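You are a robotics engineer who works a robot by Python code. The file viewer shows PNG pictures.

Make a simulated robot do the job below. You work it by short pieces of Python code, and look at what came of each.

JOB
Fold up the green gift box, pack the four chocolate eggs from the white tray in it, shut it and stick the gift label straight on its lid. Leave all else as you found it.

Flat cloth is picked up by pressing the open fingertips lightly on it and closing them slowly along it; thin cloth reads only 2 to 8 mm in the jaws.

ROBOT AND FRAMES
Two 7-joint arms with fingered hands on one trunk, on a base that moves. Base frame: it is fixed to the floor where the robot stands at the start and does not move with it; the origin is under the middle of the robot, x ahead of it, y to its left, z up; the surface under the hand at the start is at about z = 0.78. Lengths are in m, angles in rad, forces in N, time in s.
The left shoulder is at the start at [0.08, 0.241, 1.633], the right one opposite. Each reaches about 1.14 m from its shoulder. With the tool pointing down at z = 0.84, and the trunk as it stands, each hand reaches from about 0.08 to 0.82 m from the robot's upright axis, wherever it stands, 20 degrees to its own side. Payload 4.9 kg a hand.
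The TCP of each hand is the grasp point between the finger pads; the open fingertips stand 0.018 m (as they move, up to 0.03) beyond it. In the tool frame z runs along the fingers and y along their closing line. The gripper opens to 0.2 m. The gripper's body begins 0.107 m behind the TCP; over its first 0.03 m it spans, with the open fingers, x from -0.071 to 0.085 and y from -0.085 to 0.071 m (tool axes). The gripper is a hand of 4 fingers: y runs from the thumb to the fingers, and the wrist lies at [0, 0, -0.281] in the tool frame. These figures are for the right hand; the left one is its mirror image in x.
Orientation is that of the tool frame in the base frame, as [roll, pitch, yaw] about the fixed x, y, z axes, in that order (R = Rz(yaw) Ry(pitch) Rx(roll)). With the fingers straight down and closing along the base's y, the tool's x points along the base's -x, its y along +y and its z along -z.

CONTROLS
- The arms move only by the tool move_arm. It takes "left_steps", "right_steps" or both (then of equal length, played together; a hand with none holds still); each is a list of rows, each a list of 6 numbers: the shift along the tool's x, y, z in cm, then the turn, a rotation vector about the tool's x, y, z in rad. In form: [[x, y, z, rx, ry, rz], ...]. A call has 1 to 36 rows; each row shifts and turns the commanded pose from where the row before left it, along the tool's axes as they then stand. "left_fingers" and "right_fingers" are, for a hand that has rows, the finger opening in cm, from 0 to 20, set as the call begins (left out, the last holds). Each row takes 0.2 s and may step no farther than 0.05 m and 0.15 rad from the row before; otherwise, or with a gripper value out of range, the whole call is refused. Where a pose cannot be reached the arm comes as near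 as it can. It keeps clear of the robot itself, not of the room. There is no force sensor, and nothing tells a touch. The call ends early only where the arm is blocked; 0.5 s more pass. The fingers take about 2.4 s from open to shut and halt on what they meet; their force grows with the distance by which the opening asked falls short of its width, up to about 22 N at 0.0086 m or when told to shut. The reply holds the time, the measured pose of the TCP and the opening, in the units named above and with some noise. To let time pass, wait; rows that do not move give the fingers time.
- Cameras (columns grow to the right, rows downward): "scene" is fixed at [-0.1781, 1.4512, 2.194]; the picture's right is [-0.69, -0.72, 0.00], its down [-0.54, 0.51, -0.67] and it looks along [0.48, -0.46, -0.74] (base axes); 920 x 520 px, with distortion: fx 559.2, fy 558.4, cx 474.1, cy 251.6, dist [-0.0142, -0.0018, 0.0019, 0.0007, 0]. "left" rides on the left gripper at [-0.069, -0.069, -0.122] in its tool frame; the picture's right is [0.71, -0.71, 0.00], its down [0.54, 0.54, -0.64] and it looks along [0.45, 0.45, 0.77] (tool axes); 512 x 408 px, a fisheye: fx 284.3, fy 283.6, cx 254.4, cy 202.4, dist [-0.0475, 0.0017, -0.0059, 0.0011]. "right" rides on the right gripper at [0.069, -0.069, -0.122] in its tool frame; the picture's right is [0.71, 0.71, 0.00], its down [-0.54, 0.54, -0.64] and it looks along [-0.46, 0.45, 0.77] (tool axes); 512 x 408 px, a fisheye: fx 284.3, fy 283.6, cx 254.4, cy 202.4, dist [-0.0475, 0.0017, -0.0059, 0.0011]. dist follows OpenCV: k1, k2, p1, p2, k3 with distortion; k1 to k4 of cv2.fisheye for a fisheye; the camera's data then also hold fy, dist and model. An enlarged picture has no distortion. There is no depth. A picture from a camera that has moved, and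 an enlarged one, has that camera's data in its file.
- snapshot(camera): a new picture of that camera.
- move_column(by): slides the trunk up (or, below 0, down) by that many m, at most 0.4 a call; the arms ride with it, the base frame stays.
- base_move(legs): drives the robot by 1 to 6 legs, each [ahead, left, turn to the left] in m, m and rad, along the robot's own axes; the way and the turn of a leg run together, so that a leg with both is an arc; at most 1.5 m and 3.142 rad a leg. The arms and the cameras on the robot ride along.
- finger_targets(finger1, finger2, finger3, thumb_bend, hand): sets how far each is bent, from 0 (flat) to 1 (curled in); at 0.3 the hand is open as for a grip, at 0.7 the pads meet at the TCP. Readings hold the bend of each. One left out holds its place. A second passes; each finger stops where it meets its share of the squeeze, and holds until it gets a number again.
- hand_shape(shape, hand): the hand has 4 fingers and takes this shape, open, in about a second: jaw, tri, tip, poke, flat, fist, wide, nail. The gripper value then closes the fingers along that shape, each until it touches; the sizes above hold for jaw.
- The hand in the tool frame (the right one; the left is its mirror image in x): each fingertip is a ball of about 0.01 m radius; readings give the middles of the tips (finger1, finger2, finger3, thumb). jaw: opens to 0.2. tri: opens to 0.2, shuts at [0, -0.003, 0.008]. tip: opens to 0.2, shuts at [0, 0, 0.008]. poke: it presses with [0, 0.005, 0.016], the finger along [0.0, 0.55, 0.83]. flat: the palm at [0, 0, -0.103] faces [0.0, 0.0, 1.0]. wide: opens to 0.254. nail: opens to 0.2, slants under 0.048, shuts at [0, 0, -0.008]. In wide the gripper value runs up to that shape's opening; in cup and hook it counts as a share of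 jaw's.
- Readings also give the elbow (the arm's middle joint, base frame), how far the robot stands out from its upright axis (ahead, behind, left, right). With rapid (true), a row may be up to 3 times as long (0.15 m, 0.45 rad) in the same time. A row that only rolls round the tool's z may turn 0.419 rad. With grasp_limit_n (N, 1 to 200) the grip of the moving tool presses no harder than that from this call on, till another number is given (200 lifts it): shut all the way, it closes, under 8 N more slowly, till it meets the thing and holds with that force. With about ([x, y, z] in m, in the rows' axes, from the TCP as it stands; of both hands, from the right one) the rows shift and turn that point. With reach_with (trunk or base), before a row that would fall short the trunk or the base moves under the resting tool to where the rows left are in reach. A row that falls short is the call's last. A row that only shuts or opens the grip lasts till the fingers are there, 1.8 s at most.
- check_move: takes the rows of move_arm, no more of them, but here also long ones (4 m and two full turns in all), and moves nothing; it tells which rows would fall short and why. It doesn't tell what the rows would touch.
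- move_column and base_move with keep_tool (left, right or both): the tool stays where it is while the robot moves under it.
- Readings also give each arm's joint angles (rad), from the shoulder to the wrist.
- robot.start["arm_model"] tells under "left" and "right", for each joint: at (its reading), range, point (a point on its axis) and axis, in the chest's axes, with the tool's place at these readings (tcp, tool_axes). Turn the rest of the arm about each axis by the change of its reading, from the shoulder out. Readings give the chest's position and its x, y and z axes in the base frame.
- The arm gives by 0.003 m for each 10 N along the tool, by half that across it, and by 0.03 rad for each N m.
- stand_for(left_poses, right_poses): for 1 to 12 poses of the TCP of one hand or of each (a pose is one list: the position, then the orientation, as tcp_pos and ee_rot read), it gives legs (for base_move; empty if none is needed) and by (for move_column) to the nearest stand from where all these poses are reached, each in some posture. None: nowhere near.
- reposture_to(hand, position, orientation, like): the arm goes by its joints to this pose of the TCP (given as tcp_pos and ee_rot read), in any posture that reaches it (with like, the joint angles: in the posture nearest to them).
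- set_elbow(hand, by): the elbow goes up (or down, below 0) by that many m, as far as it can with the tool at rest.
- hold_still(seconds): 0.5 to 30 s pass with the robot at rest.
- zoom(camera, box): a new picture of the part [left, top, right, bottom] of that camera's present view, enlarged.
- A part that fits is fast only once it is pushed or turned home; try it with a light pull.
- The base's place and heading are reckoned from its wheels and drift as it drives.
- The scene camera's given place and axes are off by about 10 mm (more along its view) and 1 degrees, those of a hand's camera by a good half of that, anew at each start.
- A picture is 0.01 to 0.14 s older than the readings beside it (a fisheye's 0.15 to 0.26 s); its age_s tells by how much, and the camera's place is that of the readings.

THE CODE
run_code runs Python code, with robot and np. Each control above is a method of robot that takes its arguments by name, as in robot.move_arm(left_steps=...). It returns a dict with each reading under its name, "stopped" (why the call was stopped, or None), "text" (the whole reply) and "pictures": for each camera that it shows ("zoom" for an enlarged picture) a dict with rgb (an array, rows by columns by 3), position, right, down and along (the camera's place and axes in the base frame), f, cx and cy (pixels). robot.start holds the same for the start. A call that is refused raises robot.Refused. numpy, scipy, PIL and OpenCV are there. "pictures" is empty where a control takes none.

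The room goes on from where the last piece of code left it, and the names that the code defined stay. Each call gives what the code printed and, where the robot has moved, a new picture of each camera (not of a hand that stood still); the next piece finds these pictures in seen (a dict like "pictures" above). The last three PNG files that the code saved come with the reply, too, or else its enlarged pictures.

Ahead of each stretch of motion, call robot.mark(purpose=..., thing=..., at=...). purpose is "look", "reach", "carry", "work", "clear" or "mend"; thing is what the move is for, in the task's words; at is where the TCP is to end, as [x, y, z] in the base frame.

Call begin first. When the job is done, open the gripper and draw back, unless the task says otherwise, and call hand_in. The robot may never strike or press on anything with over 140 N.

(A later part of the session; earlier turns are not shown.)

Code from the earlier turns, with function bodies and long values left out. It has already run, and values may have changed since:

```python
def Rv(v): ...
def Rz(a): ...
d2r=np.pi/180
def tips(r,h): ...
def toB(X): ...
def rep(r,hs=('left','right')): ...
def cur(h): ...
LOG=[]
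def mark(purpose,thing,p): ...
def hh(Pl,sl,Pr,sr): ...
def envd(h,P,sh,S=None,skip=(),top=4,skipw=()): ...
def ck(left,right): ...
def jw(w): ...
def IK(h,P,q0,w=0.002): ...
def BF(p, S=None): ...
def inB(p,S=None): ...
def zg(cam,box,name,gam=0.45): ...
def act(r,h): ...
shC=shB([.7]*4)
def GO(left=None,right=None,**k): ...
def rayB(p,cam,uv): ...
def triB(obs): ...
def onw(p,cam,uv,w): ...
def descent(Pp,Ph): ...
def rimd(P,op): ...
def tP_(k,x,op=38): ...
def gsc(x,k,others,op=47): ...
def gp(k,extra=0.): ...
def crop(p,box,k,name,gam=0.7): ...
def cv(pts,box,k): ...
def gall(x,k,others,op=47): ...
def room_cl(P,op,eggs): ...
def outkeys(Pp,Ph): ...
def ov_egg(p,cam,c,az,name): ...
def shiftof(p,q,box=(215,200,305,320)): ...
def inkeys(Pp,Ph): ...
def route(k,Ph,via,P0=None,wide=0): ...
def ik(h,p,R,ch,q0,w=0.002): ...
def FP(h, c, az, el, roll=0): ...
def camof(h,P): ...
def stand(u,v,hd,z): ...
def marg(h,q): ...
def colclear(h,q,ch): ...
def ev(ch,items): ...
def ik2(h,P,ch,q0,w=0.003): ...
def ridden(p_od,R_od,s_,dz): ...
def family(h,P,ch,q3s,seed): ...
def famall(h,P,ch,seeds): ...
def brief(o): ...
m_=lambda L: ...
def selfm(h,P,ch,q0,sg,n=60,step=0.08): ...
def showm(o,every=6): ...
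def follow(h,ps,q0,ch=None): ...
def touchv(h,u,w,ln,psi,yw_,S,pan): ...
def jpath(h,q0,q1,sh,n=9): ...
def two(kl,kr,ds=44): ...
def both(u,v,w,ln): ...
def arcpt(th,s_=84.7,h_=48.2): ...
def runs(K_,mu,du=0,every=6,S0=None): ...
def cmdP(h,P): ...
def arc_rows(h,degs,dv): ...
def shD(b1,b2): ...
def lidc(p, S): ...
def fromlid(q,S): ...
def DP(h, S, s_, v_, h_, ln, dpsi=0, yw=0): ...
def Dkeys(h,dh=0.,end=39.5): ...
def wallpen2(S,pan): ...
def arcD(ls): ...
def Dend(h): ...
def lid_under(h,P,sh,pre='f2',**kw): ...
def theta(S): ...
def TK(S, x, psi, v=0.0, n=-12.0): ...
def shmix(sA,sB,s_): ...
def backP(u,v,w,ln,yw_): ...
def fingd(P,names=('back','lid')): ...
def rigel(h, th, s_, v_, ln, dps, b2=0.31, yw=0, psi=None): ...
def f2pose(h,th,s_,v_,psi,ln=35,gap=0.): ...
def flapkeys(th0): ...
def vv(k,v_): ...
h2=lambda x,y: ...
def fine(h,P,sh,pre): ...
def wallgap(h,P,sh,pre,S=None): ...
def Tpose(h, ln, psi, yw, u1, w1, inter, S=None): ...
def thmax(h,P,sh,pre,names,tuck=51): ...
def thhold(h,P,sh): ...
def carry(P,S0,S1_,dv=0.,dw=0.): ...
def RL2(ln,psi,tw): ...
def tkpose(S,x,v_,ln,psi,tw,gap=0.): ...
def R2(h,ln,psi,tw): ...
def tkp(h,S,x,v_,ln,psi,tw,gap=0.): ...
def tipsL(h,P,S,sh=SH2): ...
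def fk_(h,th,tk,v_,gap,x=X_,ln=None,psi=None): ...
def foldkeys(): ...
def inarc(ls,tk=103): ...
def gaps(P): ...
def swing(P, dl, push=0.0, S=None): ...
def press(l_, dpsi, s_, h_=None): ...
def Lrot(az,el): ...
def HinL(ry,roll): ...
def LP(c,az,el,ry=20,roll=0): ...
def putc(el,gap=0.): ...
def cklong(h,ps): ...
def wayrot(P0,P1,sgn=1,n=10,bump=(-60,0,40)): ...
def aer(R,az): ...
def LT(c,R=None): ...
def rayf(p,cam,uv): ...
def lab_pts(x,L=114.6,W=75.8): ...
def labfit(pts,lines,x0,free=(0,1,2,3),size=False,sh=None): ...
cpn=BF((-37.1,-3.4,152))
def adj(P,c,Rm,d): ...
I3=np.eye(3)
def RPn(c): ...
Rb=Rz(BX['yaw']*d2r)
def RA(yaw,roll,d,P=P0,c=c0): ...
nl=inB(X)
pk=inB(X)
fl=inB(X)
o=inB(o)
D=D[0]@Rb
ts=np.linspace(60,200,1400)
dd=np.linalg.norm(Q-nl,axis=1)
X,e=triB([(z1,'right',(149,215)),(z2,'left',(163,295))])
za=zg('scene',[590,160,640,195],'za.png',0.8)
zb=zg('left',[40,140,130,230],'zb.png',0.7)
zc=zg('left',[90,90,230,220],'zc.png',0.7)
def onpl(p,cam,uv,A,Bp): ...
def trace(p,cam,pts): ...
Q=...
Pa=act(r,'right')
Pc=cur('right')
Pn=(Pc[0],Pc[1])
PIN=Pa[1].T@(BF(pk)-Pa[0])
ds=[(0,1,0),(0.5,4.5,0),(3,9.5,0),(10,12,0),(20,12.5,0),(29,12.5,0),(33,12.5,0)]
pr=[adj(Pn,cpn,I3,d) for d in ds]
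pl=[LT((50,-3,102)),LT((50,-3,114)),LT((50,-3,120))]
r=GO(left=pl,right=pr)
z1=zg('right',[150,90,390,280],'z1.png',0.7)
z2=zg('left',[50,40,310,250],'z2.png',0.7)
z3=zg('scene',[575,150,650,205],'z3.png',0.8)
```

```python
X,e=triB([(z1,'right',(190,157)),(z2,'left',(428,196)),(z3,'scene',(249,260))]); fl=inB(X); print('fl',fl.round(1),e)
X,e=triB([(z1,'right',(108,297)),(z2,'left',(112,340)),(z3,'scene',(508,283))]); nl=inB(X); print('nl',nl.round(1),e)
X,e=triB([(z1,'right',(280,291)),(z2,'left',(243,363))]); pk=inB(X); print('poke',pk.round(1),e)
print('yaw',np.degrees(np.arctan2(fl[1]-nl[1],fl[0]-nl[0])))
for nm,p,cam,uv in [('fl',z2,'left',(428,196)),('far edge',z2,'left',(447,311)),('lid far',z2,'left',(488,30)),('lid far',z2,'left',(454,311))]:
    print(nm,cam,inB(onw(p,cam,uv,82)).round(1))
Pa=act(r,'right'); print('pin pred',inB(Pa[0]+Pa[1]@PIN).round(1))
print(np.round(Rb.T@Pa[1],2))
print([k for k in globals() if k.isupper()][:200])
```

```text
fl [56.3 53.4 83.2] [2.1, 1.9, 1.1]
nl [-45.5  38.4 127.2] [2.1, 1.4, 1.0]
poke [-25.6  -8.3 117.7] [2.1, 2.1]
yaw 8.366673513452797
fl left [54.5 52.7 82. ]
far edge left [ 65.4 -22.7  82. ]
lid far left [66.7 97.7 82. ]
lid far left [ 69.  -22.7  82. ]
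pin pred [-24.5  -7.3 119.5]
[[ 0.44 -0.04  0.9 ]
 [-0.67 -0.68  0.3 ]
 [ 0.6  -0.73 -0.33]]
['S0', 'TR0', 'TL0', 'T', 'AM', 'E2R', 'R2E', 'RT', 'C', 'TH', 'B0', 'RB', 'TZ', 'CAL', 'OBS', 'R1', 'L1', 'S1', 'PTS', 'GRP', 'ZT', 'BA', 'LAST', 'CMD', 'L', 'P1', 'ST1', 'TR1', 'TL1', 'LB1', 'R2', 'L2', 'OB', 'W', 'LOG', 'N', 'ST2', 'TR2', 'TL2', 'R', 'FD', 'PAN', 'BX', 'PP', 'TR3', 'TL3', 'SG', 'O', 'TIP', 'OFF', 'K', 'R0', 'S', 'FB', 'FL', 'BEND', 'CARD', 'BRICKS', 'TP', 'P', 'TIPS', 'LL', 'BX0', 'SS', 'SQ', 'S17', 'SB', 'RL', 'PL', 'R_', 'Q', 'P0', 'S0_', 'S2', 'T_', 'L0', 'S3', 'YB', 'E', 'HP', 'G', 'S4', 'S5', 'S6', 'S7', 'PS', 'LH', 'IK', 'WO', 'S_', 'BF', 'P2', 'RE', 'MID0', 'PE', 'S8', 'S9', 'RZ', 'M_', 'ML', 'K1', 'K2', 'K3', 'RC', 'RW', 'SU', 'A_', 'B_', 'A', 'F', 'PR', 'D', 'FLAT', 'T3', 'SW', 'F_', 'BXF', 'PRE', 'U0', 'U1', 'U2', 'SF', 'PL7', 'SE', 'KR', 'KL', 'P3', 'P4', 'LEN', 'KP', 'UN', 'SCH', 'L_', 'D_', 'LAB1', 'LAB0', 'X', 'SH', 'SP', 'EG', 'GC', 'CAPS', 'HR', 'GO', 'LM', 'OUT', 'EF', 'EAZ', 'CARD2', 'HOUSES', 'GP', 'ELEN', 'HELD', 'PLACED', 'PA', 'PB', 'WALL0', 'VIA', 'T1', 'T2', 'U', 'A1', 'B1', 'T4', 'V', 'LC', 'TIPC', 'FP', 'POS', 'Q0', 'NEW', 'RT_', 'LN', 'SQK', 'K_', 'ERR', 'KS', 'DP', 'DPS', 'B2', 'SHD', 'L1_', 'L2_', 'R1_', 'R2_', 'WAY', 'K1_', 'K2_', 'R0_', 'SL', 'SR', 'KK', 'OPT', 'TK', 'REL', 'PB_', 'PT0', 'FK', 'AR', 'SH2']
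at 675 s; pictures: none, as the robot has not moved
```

```python
PaR=act(r,'right'); PIN=PaR[1].T@(BF((-25.2,-7.8,118.3))-PaR[0]); print(PIN)
def RPIN(pin,yaw,pitch,roll=0):
    R=Rb@Rv([0,pitch*d2r,0])@Rv([roll*d2r,0,0])@Rz(yaw*d2r)@Rb.T@PaR[1]
    return (BF(pin)-R@PIN,R)
def tipsP(P,op):
    rr=10+op/2; return inB(np.array([[rr,0,8],[0,rr,8],[-rr,0,8],[0,-rr,8]])@P[1].T+P[0])
for pitch,w in [(12,108),(20,105),(30,102)]:
    P=RPIN((-27.5,-9.9,w),-8.4,pitch)
    print(pitch,w,envd('right',P,jw(31),top=2),tipsP(P,31).round(0).tolist(),ck(None,[P]))
    for cu in (25,30,35,45):
        print('   ',cu,[hh(LT((cu,cv,cw)),shC,P,jw(31))[0] for cv in (-36,-16,4,24) for cw in (96,108)])
```

```text
[ 9.37518963 18.5119422   9.29503614]
12 108 [(2.2, 'f2m', 'lid'), (3.7, 'f2m', 'tuck')] [[-16.0, -9.0, 130.0], [-35.0, -8.0, 99.0], [-39.0, 28.0, 103.0], [-20.0, 26.0, 134.0]] every row is in reach
    25 [-11.9, -11.6, -7.2, -5.4, -5.1, -2.4, -2.4, 2.0]
    30 [-7.7, -6.9, -2.6, -1.1, -0.5, 2.2, 1.9, 6.2]
    35 [-3.1, -2.1, 2.2, 3.0, 4.1, 6.9, 6.2, 10.5]
    45 [6.5, 7.7, 11.5, 11.5, 13.8, 16.6, 14.6, 19.7]
20 105 [(3.6, 'f2m', 'lid'), (5.1, 'f2m', 'tuck')] [[-13.0, -9.0, 125.0], [-36.0, -8.0, 97.0], [-40.0, 28.0, 102.0], [-17.0, 26.0, 130.0]] every row is in reach
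    25 [-16.5, -14.1, -10.7, -9.1, -6.6, -3.4, -5.3, -0.6]
    30 [-11.6, -9.2, -5.9, -5.5, -1.8, 0.8, -1.5, 3.5]
    35 [-6.7, -4.4, -1.0, -1.5, 2.8, 5.3, 2.4, 7.2]
    45 [3.2, 5.0, 8.5, 7.4, 11.9, 14.6, 11.1, 15.5]
30 102 [(4.1, 'f2d', 'lid'), (7.8, 'f2d', 'tuck')] [[-10.0, -9.0, 119.0], [-37.0, -8.0, 96.0], [-40.0, 28.0, 101.0], [-13.0, 26.0, 125.0]] every row is in reach
    25 [-19.8, -18.4, -14.4, -14.4, -8.3, -4.5, -10.4, -5.9]
    30 [-16.2, -14.4, -9.4, -10.4, -3.9, -1.1, -6.5, -2.0]
    35 [-11.8, -10.0, -4.9, -6.6, 0.7, 2.9, -3.1, 1.4]
    45 [-2.1, -0.7, 2.7, 2.3, 9.1, 11.6, 5.0, 9.5]
at 675 s; pictures: scene
```

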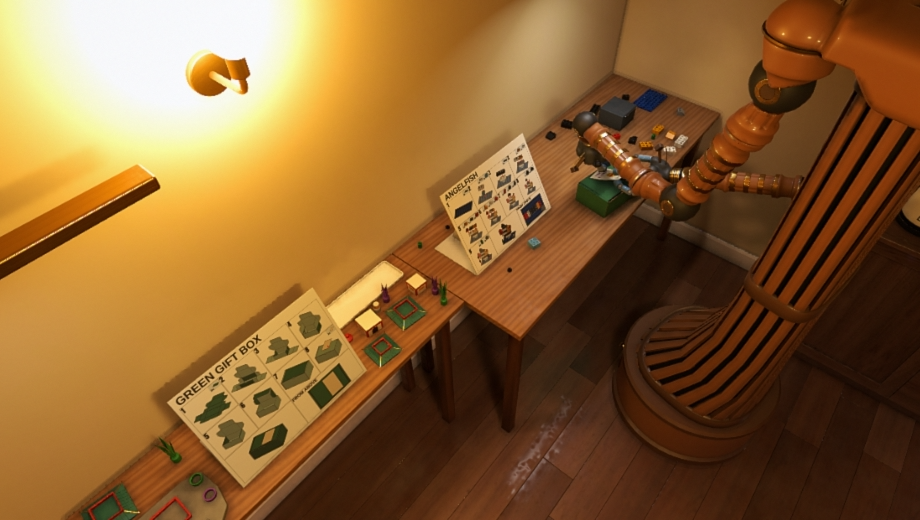

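```python
Pt=RPIN((-27,-9.9,111),-8.4,9)
print(envd('right',Pt,jw(31),top=2))
pr=[RPIN((-25.4,-8.2,117.8),-1.8,2),RPIN((-25.8,-9,116),-4.6,5),RPIN((-26.5,-9.6,113),-7.2,7.8),Pt]
mark('mend','gift label',Pt[0])
r=GO(right=pr)
rep(r,())
Pa=act(r,'right'); print('pin',inB(Pa[0]+Pa[1]@PIN).round(1))
z1=zg('right',[150,90,390,280],'z1.png',0.7)
z2=zg('left',[50,40,310,250],'z2.png',0.7)
z3=zg('scene',[575,150,650,205],'z3.png',0.8)
```

```text
[(3.5, 'f2m', 'lid'), (5.2, 'f2m', 'tuck')]
t 676.8 stopped None base [0.0841, 0.0052, -0.029] chest z 1.5627
  right tcpB [-77.7  33.9 124.2] err [ 0.2 -1.   0.9] [ -4. -15.  34.] w 0.0305 wide [0.64, 0.64, 0.64, 0.64]
    tipsB [[-63.7, 13.8, 134.4], [-79.4, 18.6, 103.1], [-77.2, 53.3, 107.1], [-61.5, 48.9, 137.8]] q [0.054, -0.419, -0.49, 1.777, -0.675, -0.347, 3.018]
t 676.8 stopped None base [0.0841, 0.0052, -0.029] chest z 1.5627
pin [-25.8 -10.6 112. ]
at 677 s; pictures: scene, right, z1.png, z2.png, z3.png
```

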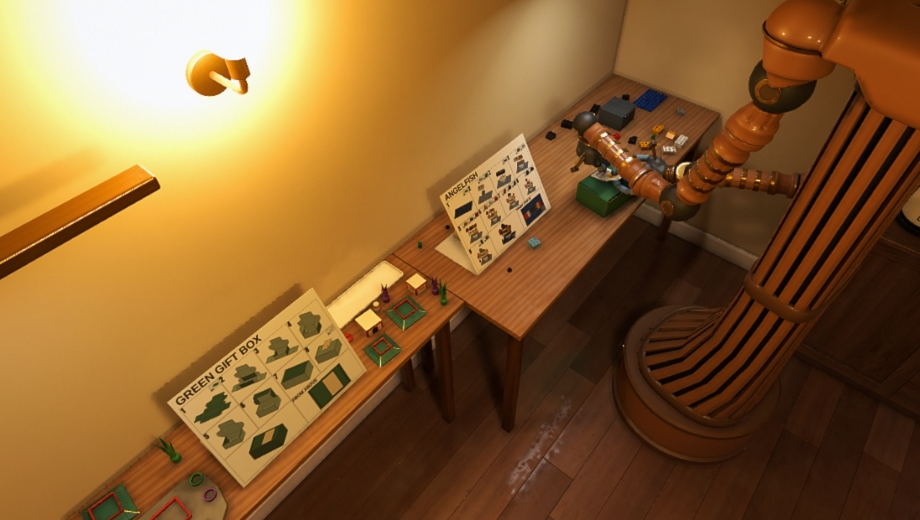

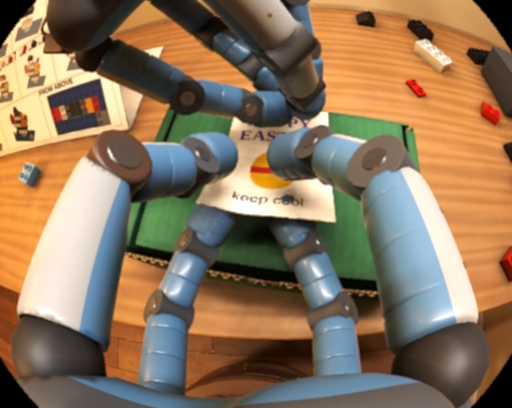

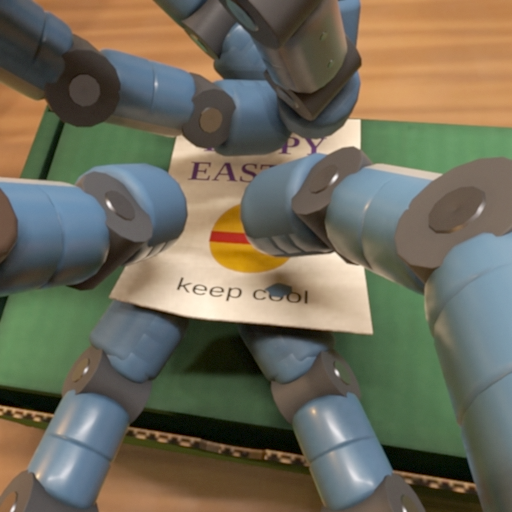

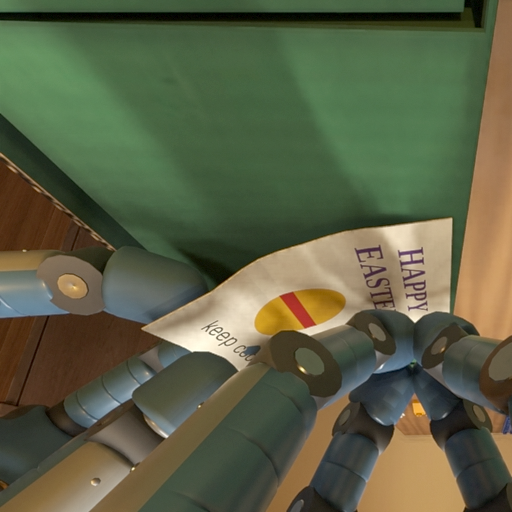

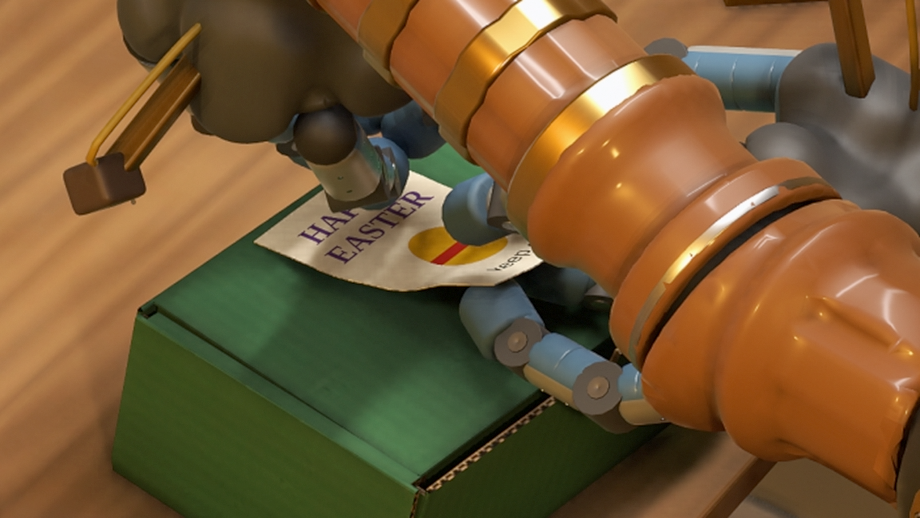

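```python
X,e=triB([(z2,'left',(452,217)),(z3,'scene',(254,242))]); fl=inB(X); print('fl',fl.round(1),e)
X,e=triB([(z1,'right',(109,297)),(z2,'left',(141,328)),(z3,'scene',(500,283))]); nl=inB(X); print('nl',nl.round(1),e)
print('yaw',np.degrees(np.arctan2(fl[1]-nl[1],fl[0]-nl[0])))
for nm,p,cam,uv in [('fl',z2,'left',(452,217)),('far edge',z2,'left',(450,311)),('lid far',z2,'left',(488,30)),('lid far',z2,'left',(454,311)),('l',z2,'left',(385,223)),('l',z2,'left',(320,238)),('l',z3,'scene',(300,262)),('l',z3,'scene',(350,281)),('fr',z1,'right',(361,120)),('r',z1,'right',(360,148)),('l',z1,'right',(177,135)),('l',z1,'right',(170,168)),('lidfar',z1,'right',(362,120)),('lidfar',z1,'right',(511,128))]:
    print(nm,cam,inB(onw(p,cam,uv,82)).round(1))
print(r['text'][:300]); print(r['right_elbow'])
print(np.round(Rb.T@Pa[1],3))
```

```text
fl [63.  43.3 81.7] [0.2, 0.2]
nl [-40.2  37.2 122.7] [1.7, 0.9, 1.9]
yaw 3.3595511399759324
fl left [63.  43.4 82. ]
far edge left [ 66.9 -22.8  82. ]
lid far left [66.7 97.6 82. ]
lid far left [ 69.  -22.8  82. ]
l left [39.4 40.3 82. ]
l left [14.2 32.3 82. ]
l scene [42.9 40.  82. ]
l scene [22.7 34.5 82. ]
fr right [ 69.  -31.5  82. ]
r right [ 54.5 -32.1  82. ]
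l right [54.7 45.  82. ]
l right [37.4 44.4 82. ]
lidfar right [ 69.1 -31.8  82. ]
lidfar right [ 69.6 -89.7  82. ]
t: 676.8
left_tcp_pos: [0.7074, 0.0128, 0.9039]
left_ee_rot: [2.728, -0.383, -0.699]
left_grip_width: 0.0007
left_shape: fingers
left_bend: [0.68, 0.67, 0.68, 0.7]
left_fingertips: [[-0.0112, 0.0013, 0.0111], [0.0005, 0.0151, 0.0097], [0.0107, 0.0019, 0.0116], [-0.0005, -0.0101, 0.0108]]
left_joint 
[0.0088, -0.2046, 1.1427]
[[ 0.447 -0.216  0.868]
 [-0.71  -0.676  0.197]
 [ 0.544 -0.705 -0.456]]
at 677 s; pictures: none, as the robot has not moved
```

```python
am=robot.start['arm_model']['right']
print([ (j['range']) for j in am['joints']] if 'joints' in am else am)
print(r['right_joint angles'], r["right joints allow a turn about the tool's z of"])
for yw,pt in [(-8.4,9),(-9.6,9),(-10.5,9),(-9.6,14)]:
    P=RPIN((-30,-10.5,111),yw,pt); print(yw,pt,ck(None,[P]))
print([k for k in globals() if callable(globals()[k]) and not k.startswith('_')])
```

```text
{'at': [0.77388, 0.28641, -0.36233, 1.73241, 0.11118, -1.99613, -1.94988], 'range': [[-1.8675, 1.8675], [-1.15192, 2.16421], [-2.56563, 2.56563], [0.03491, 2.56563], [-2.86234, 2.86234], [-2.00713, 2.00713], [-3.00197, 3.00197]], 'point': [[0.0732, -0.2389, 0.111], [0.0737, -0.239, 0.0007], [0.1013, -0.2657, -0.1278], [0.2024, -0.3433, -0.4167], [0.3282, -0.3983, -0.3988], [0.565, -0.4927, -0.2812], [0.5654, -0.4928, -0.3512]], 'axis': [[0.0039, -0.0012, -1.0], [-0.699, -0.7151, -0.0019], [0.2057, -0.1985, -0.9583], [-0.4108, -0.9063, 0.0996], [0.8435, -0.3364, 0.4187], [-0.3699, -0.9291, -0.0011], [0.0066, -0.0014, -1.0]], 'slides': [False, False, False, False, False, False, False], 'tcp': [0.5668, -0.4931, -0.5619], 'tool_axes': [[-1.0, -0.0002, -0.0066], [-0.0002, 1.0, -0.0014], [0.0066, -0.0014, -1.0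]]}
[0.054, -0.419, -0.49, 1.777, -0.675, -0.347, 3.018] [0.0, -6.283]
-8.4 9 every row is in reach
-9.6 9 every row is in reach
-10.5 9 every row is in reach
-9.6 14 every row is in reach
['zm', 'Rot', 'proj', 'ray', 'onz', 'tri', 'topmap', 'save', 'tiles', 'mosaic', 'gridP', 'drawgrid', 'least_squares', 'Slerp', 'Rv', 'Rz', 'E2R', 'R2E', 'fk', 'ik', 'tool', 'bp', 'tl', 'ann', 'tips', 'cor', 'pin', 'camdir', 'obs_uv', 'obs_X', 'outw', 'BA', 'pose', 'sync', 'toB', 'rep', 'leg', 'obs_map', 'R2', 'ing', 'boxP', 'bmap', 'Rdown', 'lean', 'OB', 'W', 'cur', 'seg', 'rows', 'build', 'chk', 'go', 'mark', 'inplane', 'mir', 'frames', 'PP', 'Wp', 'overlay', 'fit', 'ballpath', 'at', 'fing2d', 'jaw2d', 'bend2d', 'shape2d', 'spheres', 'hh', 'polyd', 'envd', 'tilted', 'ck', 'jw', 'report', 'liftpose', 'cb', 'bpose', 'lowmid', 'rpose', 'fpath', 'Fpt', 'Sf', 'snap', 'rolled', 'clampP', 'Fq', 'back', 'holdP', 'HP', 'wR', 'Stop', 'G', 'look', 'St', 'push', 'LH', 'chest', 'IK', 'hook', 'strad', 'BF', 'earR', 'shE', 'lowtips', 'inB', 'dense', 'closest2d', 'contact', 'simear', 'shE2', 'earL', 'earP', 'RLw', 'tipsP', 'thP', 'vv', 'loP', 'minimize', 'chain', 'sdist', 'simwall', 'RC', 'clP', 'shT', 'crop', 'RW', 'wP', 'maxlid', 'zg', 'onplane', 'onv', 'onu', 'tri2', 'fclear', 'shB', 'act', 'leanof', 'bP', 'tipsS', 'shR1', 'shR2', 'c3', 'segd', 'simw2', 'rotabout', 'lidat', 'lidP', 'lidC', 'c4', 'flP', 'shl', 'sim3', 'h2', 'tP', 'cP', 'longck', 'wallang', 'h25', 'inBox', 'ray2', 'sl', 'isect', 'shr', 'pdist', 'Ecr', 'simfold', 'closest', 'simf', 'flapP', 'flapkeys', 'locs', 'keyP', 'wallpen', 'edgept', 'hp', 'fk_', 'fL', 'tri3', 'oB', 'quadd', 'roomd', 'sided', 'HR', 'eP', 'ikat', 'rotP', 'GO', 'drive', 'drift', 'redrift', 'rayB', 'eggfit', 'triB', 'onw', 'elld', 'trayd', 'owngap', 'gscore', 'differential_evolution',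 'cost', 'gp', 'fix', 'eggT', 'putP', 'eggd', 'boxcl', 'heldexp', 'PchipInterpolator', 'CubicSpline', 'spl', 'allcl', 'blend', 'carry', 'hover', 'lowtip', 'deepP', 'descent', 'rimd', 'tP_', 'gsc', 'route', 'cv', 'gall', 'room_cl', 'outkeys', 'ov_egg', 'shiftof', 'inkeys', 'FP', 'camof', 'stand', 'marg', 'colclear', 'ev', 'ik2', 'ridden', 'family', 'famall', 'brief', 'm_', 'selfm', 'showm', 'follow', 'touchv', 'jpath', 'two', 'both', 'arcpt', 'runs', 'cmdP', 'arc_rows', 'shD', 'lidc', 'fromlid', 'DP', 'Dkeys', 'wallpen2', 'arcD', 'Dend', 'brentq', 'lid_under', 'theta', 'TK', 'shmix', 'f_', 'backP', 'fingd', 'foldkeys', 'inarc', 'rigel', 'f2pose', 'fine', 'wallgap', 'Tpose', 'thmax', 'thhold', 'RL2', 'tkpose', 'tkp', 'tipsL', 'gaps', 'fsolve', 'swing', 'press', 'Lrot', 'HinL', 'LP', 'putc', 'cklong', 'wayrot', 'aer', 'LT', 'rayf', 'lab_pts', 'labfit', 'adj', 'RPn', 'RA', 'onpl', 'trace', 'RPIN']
at 677 s; pictures: scene
```

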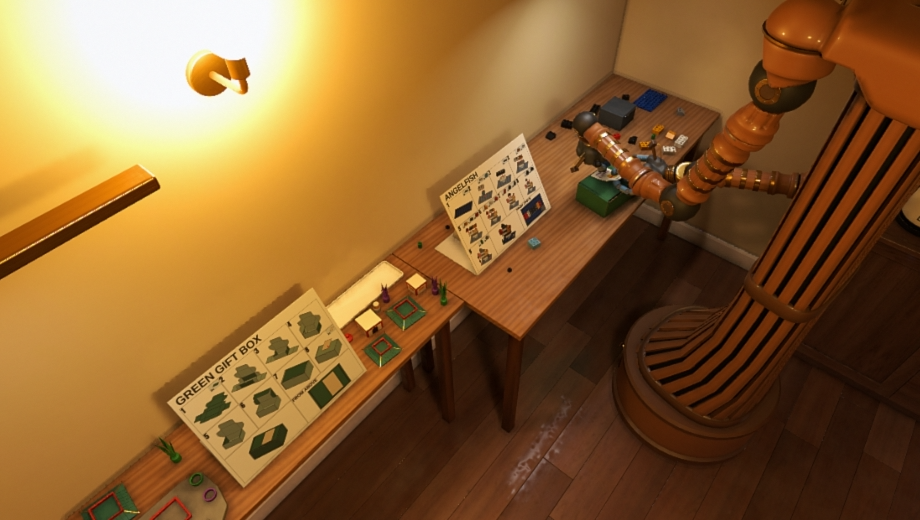

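```python
q0=np.array(r['right_joint angles'])
print('now',IK('right',act(r,'right'),q0))
for yw,pt,rl in [(-9.6,9,0),(-9.6,14,0),(-9.6,20,0),(-9.6,30,0),(-9.6,45,0),(-9.6,60,0),(-9.6,14,-4),(-9.6,14,4),(-9.6,20,-4)]:
    P=RPIN((-30,-10.5,108),yw,pt,rl); print(yw,pt,rl,IK('right',P,q0),envd('right',P,jw(31),top=1))
```

```text
now (array([ 0.08, -0.42, -0.5 ,  1.77, -0.63, -0.34,  2.97]), np.float64(0.0), np.float64(0.0), array([-722.,  -33.,  361.]))
-9.6 9 0 (array([ 0.25, -0.46, -0.61,  1.76, -0.69, -0.34,  2.97]), np.float64(0.0), np.float64(0.0), array([-723.,    1.,  368.])) [(0.6, 'f2m', 'lid')]
-9.6 14 0 (array([ 0.11, -0.4 , -0.55,  1.8 , -0.6 , -0.51,  2.97]), np.float64(0.0), np.float64(0.0), array([-713.,  -30.,  359.])) [(3.4, 'f2m', 'lid')]
-9.6 20 0 (array([ 0.04, -0.36, -0.52,  1.84, -0.47, -0.68,  2.91]), np.float64(0.0), np.float64(0.0), array([-698.,  -46.,  352.])) [(6.8, 'f2m', 'lid')]
-9.6 30 0 (array([ 0.05, -0.28, -0.54,  1.88, -0.31, -0.94,  2.84]), np.float64(0.0), np.float64(0.0), array([-666.,  -55.,  344.])) [(10.1, 'f2d', 'lid')]
-9.6 45 0 (array([ 0.05, -0.13, -0.55,  1.86, -0.12, -1.29,  2.83]), np.float64(0.0), np.float64(0.0), array([-601.,  -75.,  336.])) [(13.1, 'f2dT', 'lid')]
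-9.6 60 0 (array([ 0.  ,  0.05, -0.51,  1.76,  0.07, -1.57,  2.88]), np.float64(0.0), np.float64(0.0), array([-527.,  -98.,  340.])) [(16.1, 'f2dT', 'lid')]
-9.6 14 -4 (array([ 0.09, -0.39, -0.56,  1.8 , -0.66, -0.55,  2.97]), np.float64(0.0), np.float64(0.0), array([-710.,  -34.,  357.])) [(4.4, 'f2m', 'lid')]
-9.6 14 4 (array([ 0.12, -0.41, -0.54,  1.81, -0.54, -0.47,  2.97]), np.float64(0.0), np.float64(0.0), array([-716.,  -28.,  360.])) [(2.4, 'f2m', 'lid')]
-9.6 20 -4 (array([ 0.04, -0.35, -0.54,  1.84, -0.52, -0.71,  2.89]), np.float64(0.0), np.float64(0.0), array([-695.,  -46.,  351.])) [(7.4, 'f2d', 'lid')]
at 677 s; pictures: none, as the robot has not moved
```

```python
Pt=RPIN((-29.5,-10,106.5),-9.9,20)
print(envd('right',Pt,jw(31),top=2),hh(cur('left'),shC,Pt,jw(31)))
pr=[RPIN((-27.6,-10,110.3),-8.2,12),RPIN((-28.6,-10,108.3),-9.0,16.5),RPIN((-29.3,-10,107),-9.7,19.2),Pt]
mark('mend','gift label',Pt[0])
r=GO(right=pr)
rep(r,())
Pa=act(r,'right'); print('pin',inB(Pa[0]+Pa[1]@PIN).round(1))
z1=zg('right',[150,70,390,260],'z1.png',0.7)
z2=zg('left',[50,40,310,250],'z2.png',0.7)
z3=zg('scene',[575,150,650,205],'z3.png',0.8)
```

```text
[(5.3, 'f2m', 'lid'), (6.8, 'f2m', 'tuck')] (19.1, 'f1p', 'thd')
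t 678.1 stopped None base [0.0841, 0.0052, -0.029] chest z 1.5628
  right tcpB [-77.4  35.6 120.9] err [0.  0.6 1. ] [ -0. -13.  29.] w 0.0308 wide [0.64, 0.64, 0.64, 0.64]
    tipsB [[-62.5, 14.7, 127.5], [-84.1, 21.0, 100.3], [-79.5, 55.6, 104.7], [-58.4, 49.6, 131.7]] q [0.065, -0.37, -0.531, 1.847, -0.45, -0.642, 2.862]
t 678.1 stopped None base [0.0841, 0.0052, -0.029] chest z 1.5628
pin [-28.9  -9.2 107.6]
at 678 s; pictures: scene, right, z1.png, z2.png, z3.png
```

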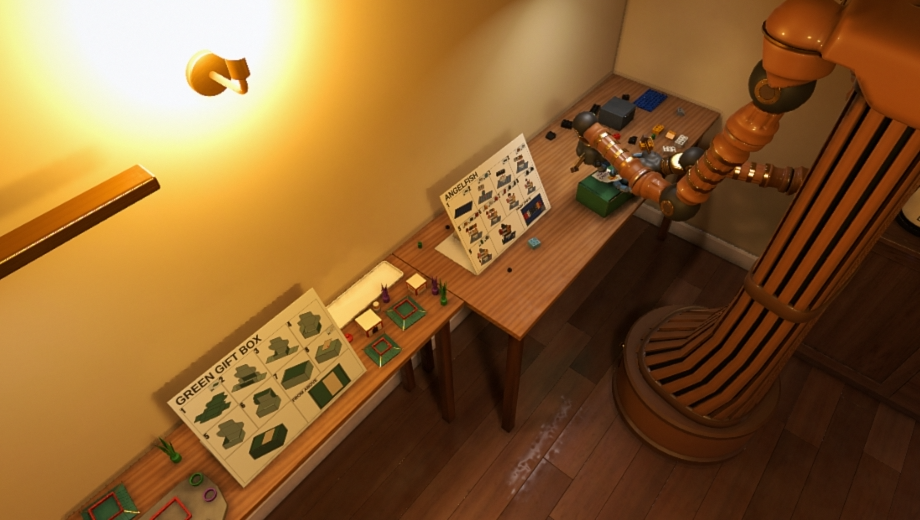

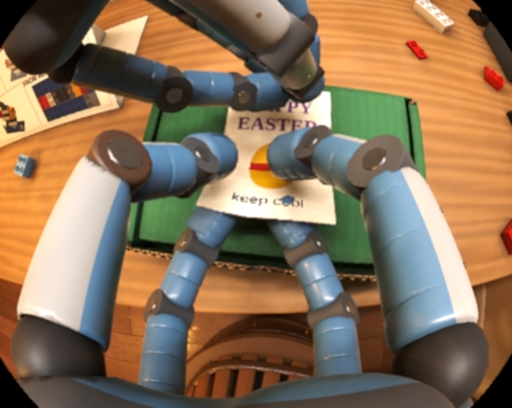

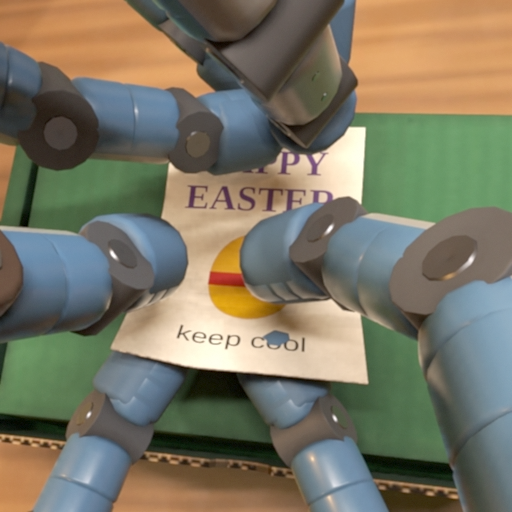

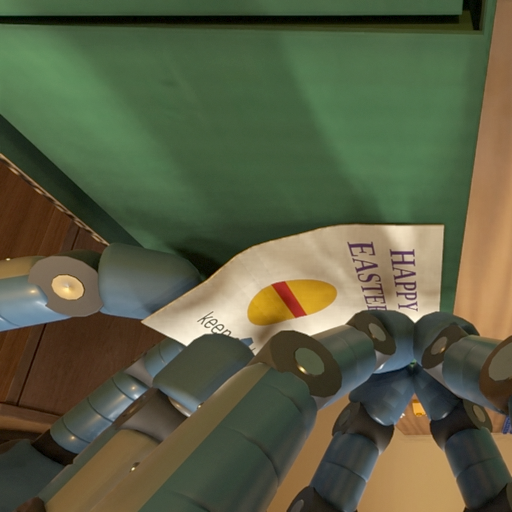

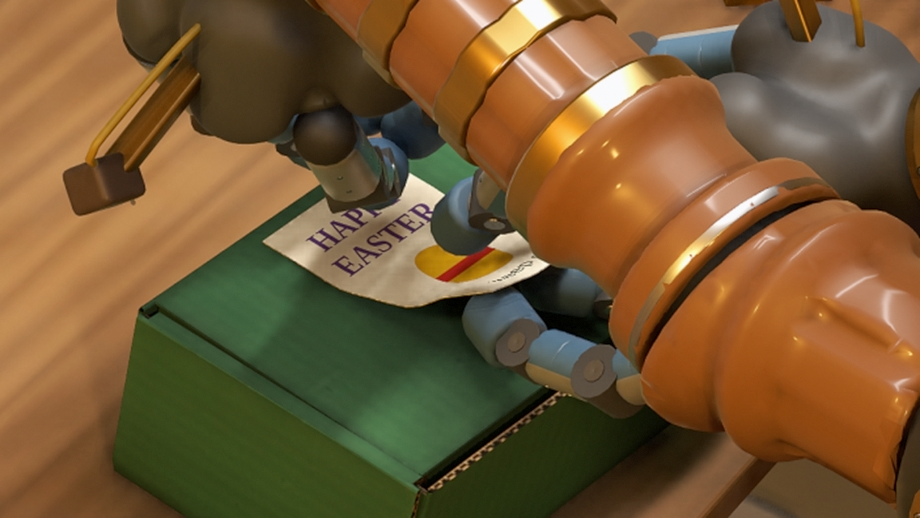

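```python
for nm,p,cam,uv in [('fl',z2,'left',(444,225)),('far edge',z2,'left',(439,311)),('lid far',z2,'left',(486,35)),('lid far',z2,'left',(453,311)),('l',z2,'left',(400,224)),('l',z2,'left',(352,224)),('l',z2,'left',(325,226)),('lid left',z2,'left',(0,24)),('lid left',z2,'left',(470,33)),('fl',z3,'scene',(262,240)),('l',z3,'scene',(300,265)),('l',z3,'scene',(340,290)),('lid fl',z3,'scene',(155,302)),('lid nl',z3,'scene',(417,479)),('fr',z1,'right',(365,127)),('r',z1,'right',(362,200)),('l',z1,'right',(169,166)),('l',z1,'right',(161,215)),('lidfar',z1,'right',(357,113)),('lidfar',z1,'right',(511,115))]:
    print(nm,cam,inB(onw(p,cam,uv,82)).round(1))
za=zg('right',[180,60,350,170],'za.png',0.8)
zb=zg('left',[140,70,300,170],'zb.png',0.7)
```

```text
fl left [60.5 39.6 82. ]
far edge left [ 61.2 -22.6  82. ]
lid far left [66.4 96.9 82. ]
lid far left [ 68.5 -22.5  82. ]
l left [44.8 40.  82. ]
l left [27.6 40.  82. ]
l left [17.7 38.9 82. ]
lid left left [-35.6  98.2  82. ]
lid left left [62.9 97.2 82. ]
fl scene [61.4 40.6 82. ]
l scene [41.8 41.4 82. ]
l scene [21.8 41.5 82. ]
lid fl scene [65.5 99.8 82. ]
lid nl scene [-66.2 104.8  82. ]
fr right [ 64.  -36.5  82. ]
r right [ 33.1 -37.2  82. ]
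l right [44.2 39.5 82. ]
l right [22.8 39.8 82. ]
lidfar right [ 70.1 -33.   82. ]
lidfar right [ 70.6 -89.5  82. ]
at 678 s; pictures: za.png, zb.png
```

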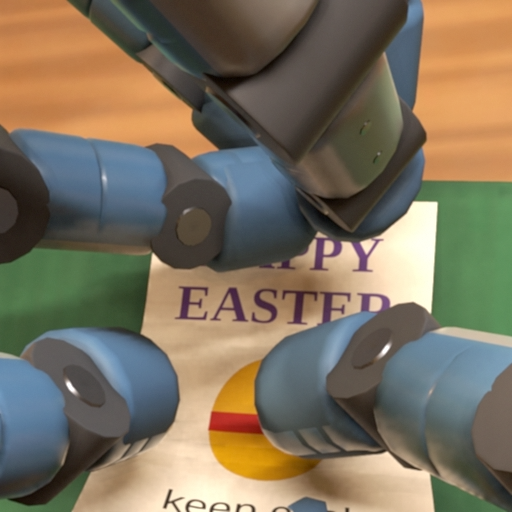

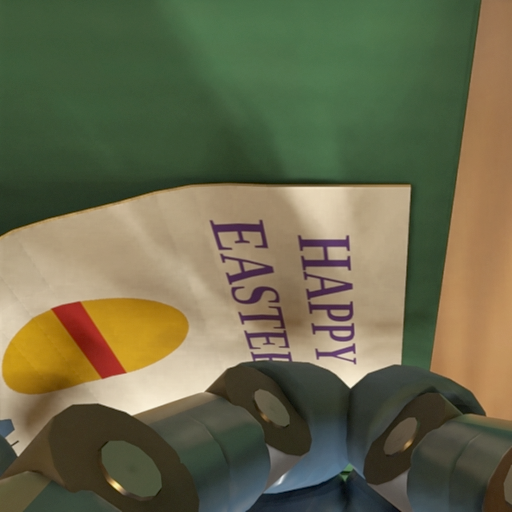

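```python
Pa=act(r,'right')
def pats(pts,lo=95,hi=104,first=None):
    out=[]
    for i,(u,v) in enumerate(pts):
        out+=[LT((u,v,hi)),LT((u,v,lo+2.5)),LT((u,v,lo)),LT((u,v,lo))]
        if i<len(pts)-1: out+=[LT((u,v,hi))]
    return out
pts=[(44,26.5),(44,10.5),(44,-5.5),(45,-37.5),(44,-21.5)]
pl=[LT((47,12,114))]+pats(pts)
print(len(pl),min(hh(p,shC,Pa,jw(31)) for p in pl),min(envd('left',p,shC,top=1,skipw=('lid','dL','dR','back','tuck')) for p in pl))
mark('work','gift label',pl[-1][0])
r=GO(left=pl)
rep(r,('right',))
print(inB(toB(tips(r,'left'))*1000).round(1))
z1=zg('right',[150,70,390,260],'z1.png',0.7)
z2=zg('left',[40,20,310,250],'z2.png',0.7)
z3=zg('scene',[575,150,650,205],'z3.png',0.8)
```

```text
25 (4.6, 'f1p', 'thdT') [(31.5, 'f1m', 'iL')]
t 683.2 stopped None base [0.0841, 0.0052, -0.029] chest z 1.5628
  left tcpB [ -5.7  -5.3 105.8] err [1.5 1.9 4. ] [ 3. -3.  6.] w 0.0004 fingers [0.68, 0.67, 0.68, 0.7]
    tipsB [[-14.4, -3.3, 93.7], [-18.9, -17.2, 103.3], [-2.6, -20.1, 100.7], [-0.7, -6.6, 94.0]] q [-0.012, 0.183, -0.182, 1.473, 0.572, -1.518, -2.121]
t 683.2 stopped None base [0.0841, 0.0052, -0.029] chest z 1.5628
  right tcpB [-77.5  34.3 121.5] err [-0.1 -0.7  1.6] [ -0. -16.  31.] w 0.0309 wide [0.64, 0.64, 0.64, 0.64]
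    tipsB [[-62.5, 13.5, 128.2], [-84.1, 19.7, 100.9], [-79.6, 54.3, 105.3], [-58.6, 48.3, 132.3]] q [0.063, -0.37, -0.529, 1.847, -0.449, -0.642, 2.861]
[[ 36.1 -15.   93.7]
 [ 34.8 -29.6 103.3]
 [ 51.3 -28.7 100.7]
 [ 50.1 -15.2  94. ]]
at 683 s; pictures: scene, left, z1.png, z2.png, z3.png
```

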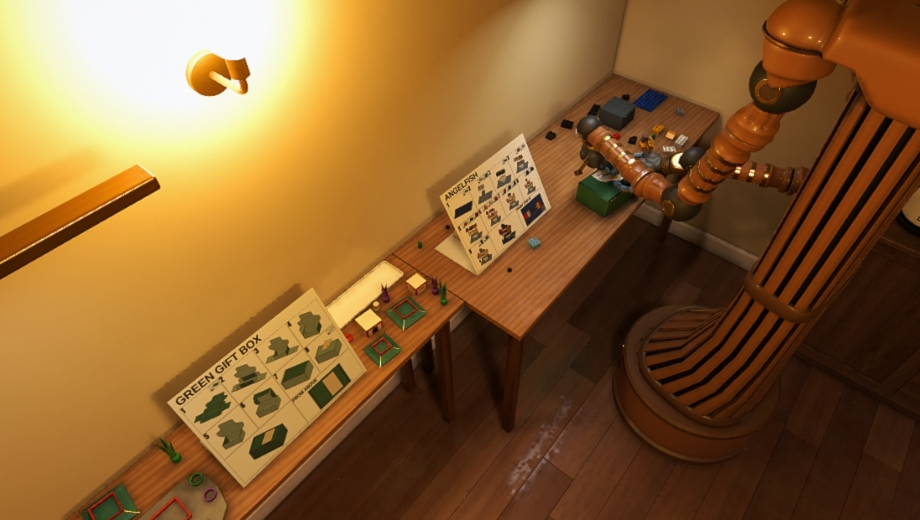

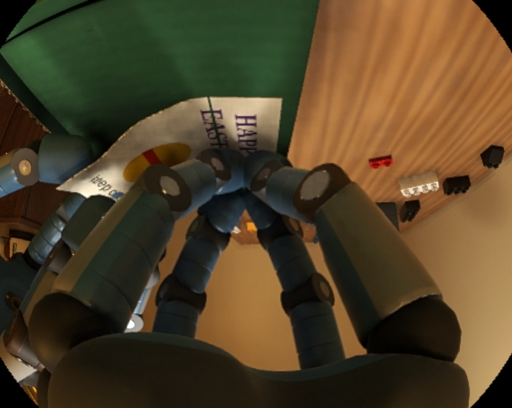

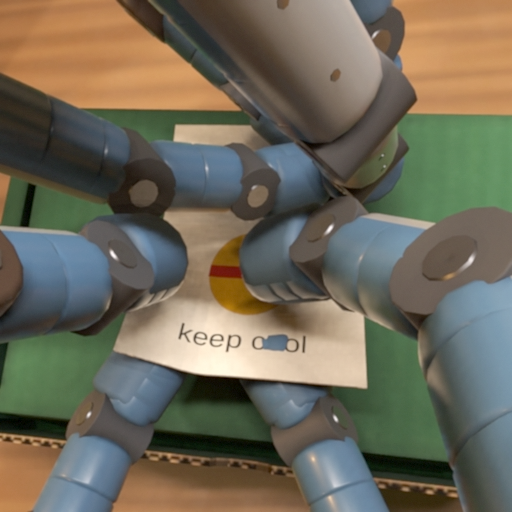

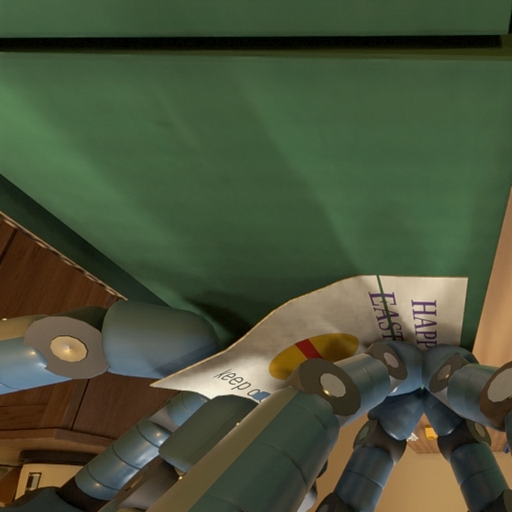

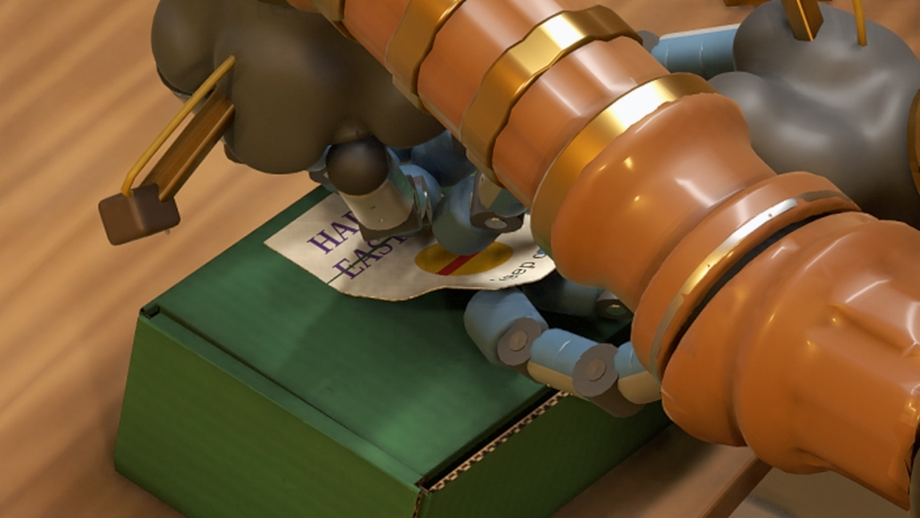

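```python
za=zg('left',[150,75,300,170],'za.png',0.7)
zb=zg('right',[185,150,355,250],'zb.png',0.8)
zc=zg('scene',[585,160,635,190],'zc.png',0.8)
```

```text
at 683 s; pictures: za.png, zb.png, zc.png
```

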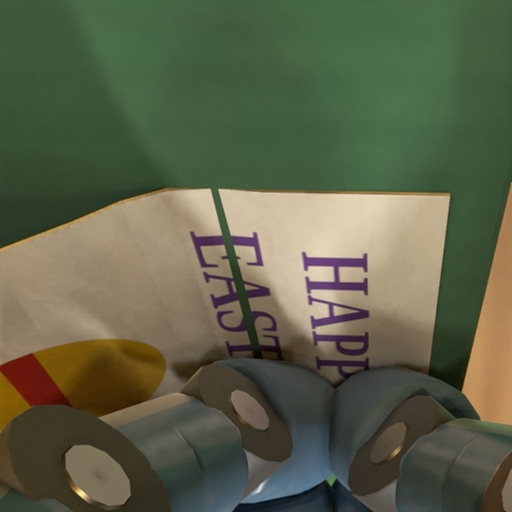

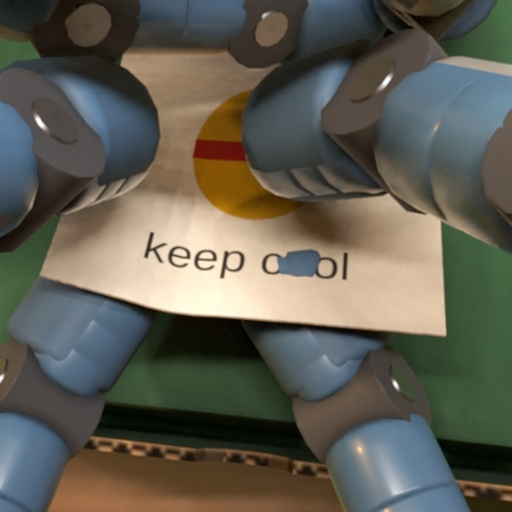

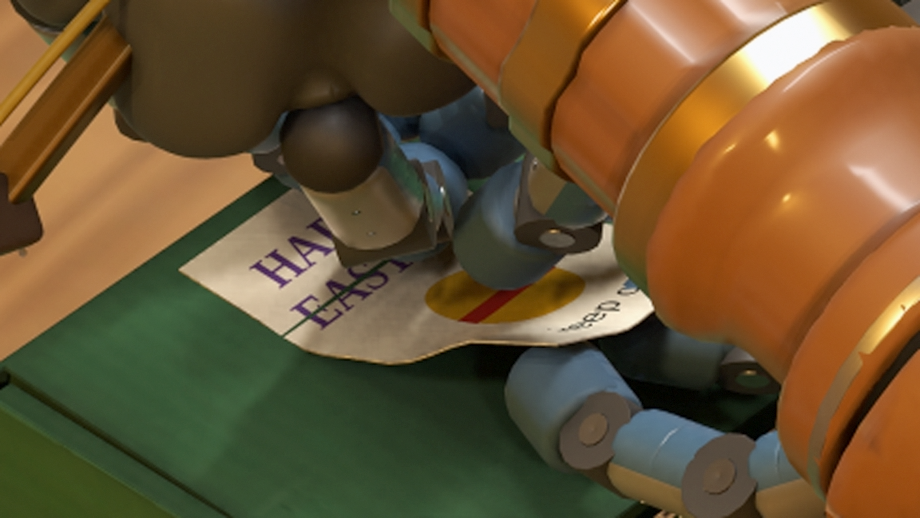

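```python
P0=cur('right')
pr=[adj(P0,cpn,I3,d) for d in [(-2,0,0),(-5,0,0),(-8,0,0)]]
mark('clear','gift label',pr[-1][0])
r=GO(right=pr)
rep(r,('left',))
z1=zg('right',[150,70,390,260],'z1.png',0.7)
z2=zg('left',[40,20,310,250],'z2.png',0.7)
z3=zg('scene',[575,150,650,205],'z3.png',0.8)
```

```text
t 684.2 stopped None base [0.0842, 0.0052, -0.029] chest z 1.5623
  right tcpB [-85.3  35.6 118.9] err [-0.1 -1.2 -1. ] [ -0. -16.  31.] w 0.0308 wide [0.64, 0.63, 0.64, 0.64]
    tipsB [[-70.3, 14.8, 125.6], [-91.6, 19.3, 96.4], [-87.4, 55.6, 102.7], [-66.4, 49.6, 129.7]] q [0.061, -0.387, -0.525, 1.854, -0.452, -0.63, 2.857]
t 684.2 stopped None base [0.0842, 0.0052, -0.029] chest z 1.5623
  left tcpB [ -5.6  -5.6 105.7] err [1.5 1.6 3.9] [ 3. -3.  6.] w 0.0004 fingers [0.68, 0.67, 0.68, 0.7]
    tipsB [[-15.5, -3.5, 94.3], [-18.9, -17.5, 103.2], [-2.6, -20.4, 100.6], [0.0, -7.0, 95.5]] q [-0.012, 0.183, -0.182, 1.475, 0.574, -1.518, -2.119]
at 684 s; pictures: scene, right, z1.png, z2.png, z3.png
```

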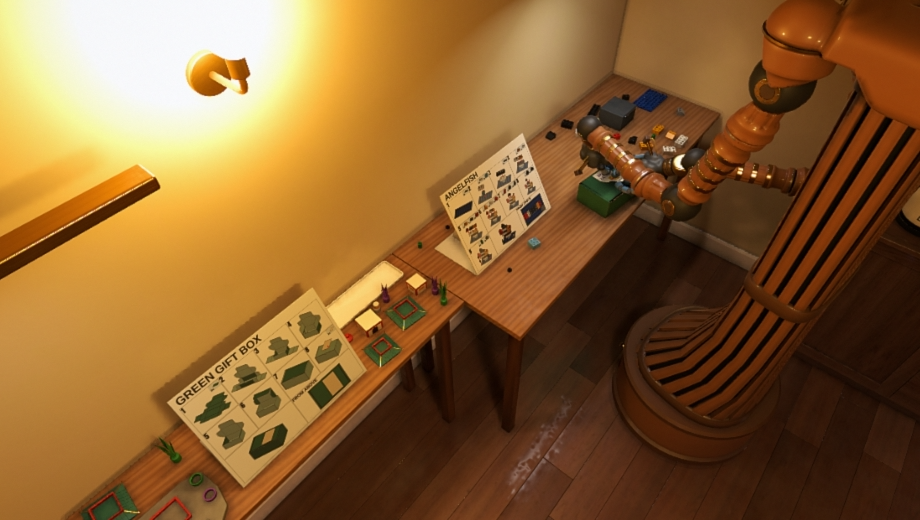

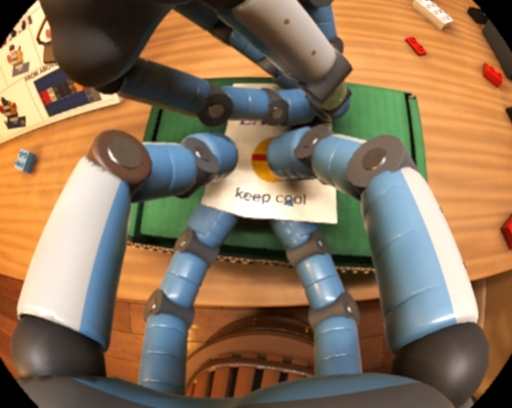

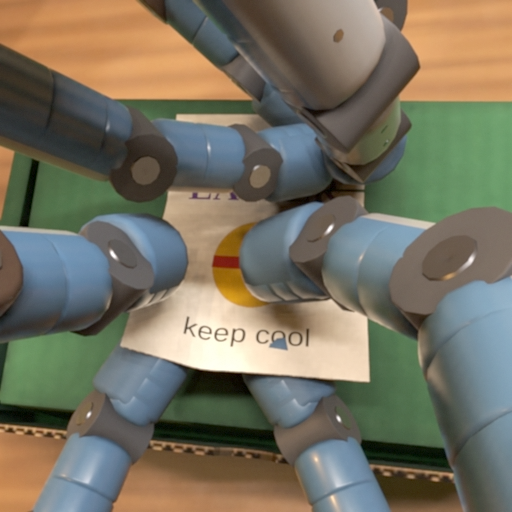

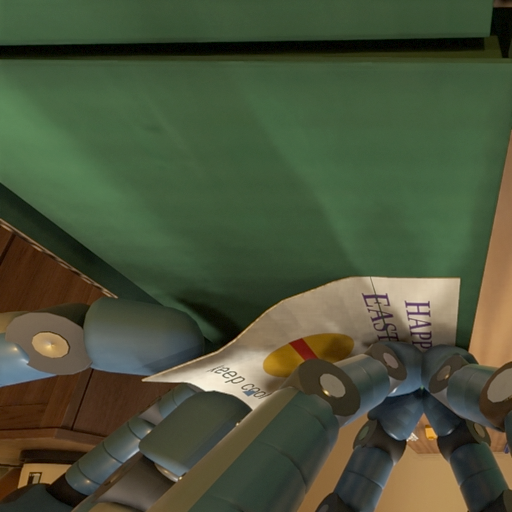

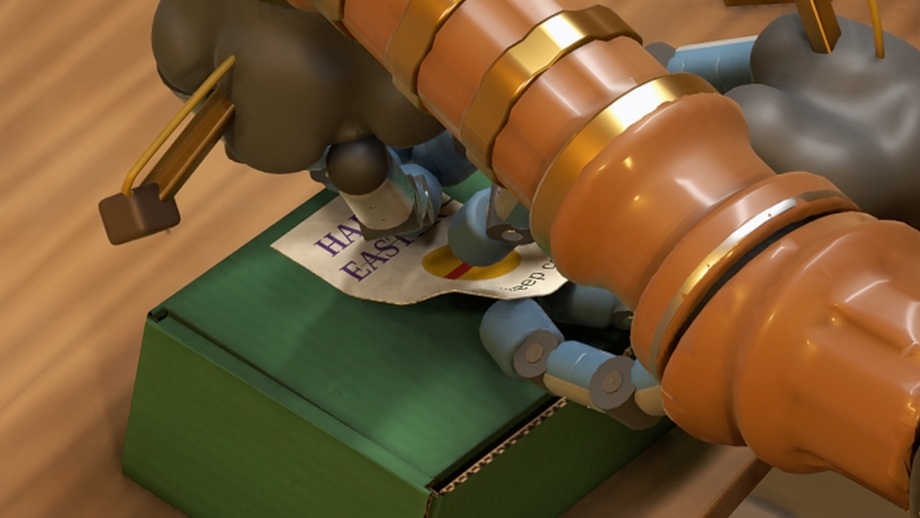

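```python
rs=[robot.snapshot(camera='right') for _ in range(12)]
print(rs[0].keys())
if 'right_fingertips' in rs[0]:
    print(np.mean([x['right_fingertips'] for x in rs],0)*1000, np.std([x['right_fingertips'] for x in rs],0)*1000, [x['t'] for x in rs])
for x in LOG[-6:]:
    print(x['t'],(np.array(x['right_fingertips'])*1000).round(1).tolist(),x['right_bend'])
za=zg('right',[185,150,355,250],'za.png',0.8)
zb=zg('left',[70,120,220,220],'zb.png',0.7)
zc=zg('scene',[570,160,640,215],'zc.png',0.7)
```

```text
dict_keys(['stopped', 'text', 'taken', 'pictures'])
672.8 [[25.3, 0.0, 7.9], [0.5, 26.2, 7.7], [-24.5, 0.1, 8.1], [0.0, -24.6, 8.1]] [0.64, 0.64, 0.64, 0.64]
675.0 [[25.3, 0.0, 7.9], [-0.2, 25.3, 8.1], [-24.5, 0.1, 8.1], [0.0, -24.6, 8.1]] [0.64, 0.64, 0.64, 0.64]
676.8 [[25.3, 0.0, 7.9], [0.2, 24.8, 8.2], [-24.5, 0.1, 8.1], [0.0, -24.6, 8.1]] [0.64, 0.64, 0.64, 0.64]
678.1 [[25.3, 0.0, 7.9], [0.3, 25.0, 7.6], [-24.5, 0.1, 8.1], [0.0, -24.6, 8.1]] [0.64, 0.64, 0.64, 0.64]
683.2 [[25.3, 0.0, 7.9], [0.3, 25.0, 7.6], [-24.5, 0.1, 8.1], [0.0, -24.6, 8.1]] [0.64, 0.64, 0.64, 0.64]
684.2 [[25.3, 0.0, 7.9], [0.9, 27.0, 9.1], [-24.5, 0.1, 8.1], [0.0, -24.6, 8.1]] [0.64, 0.63, 0.64, 0.64]
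at 684 s; pictures: za.png, zb.png, zc.png
```

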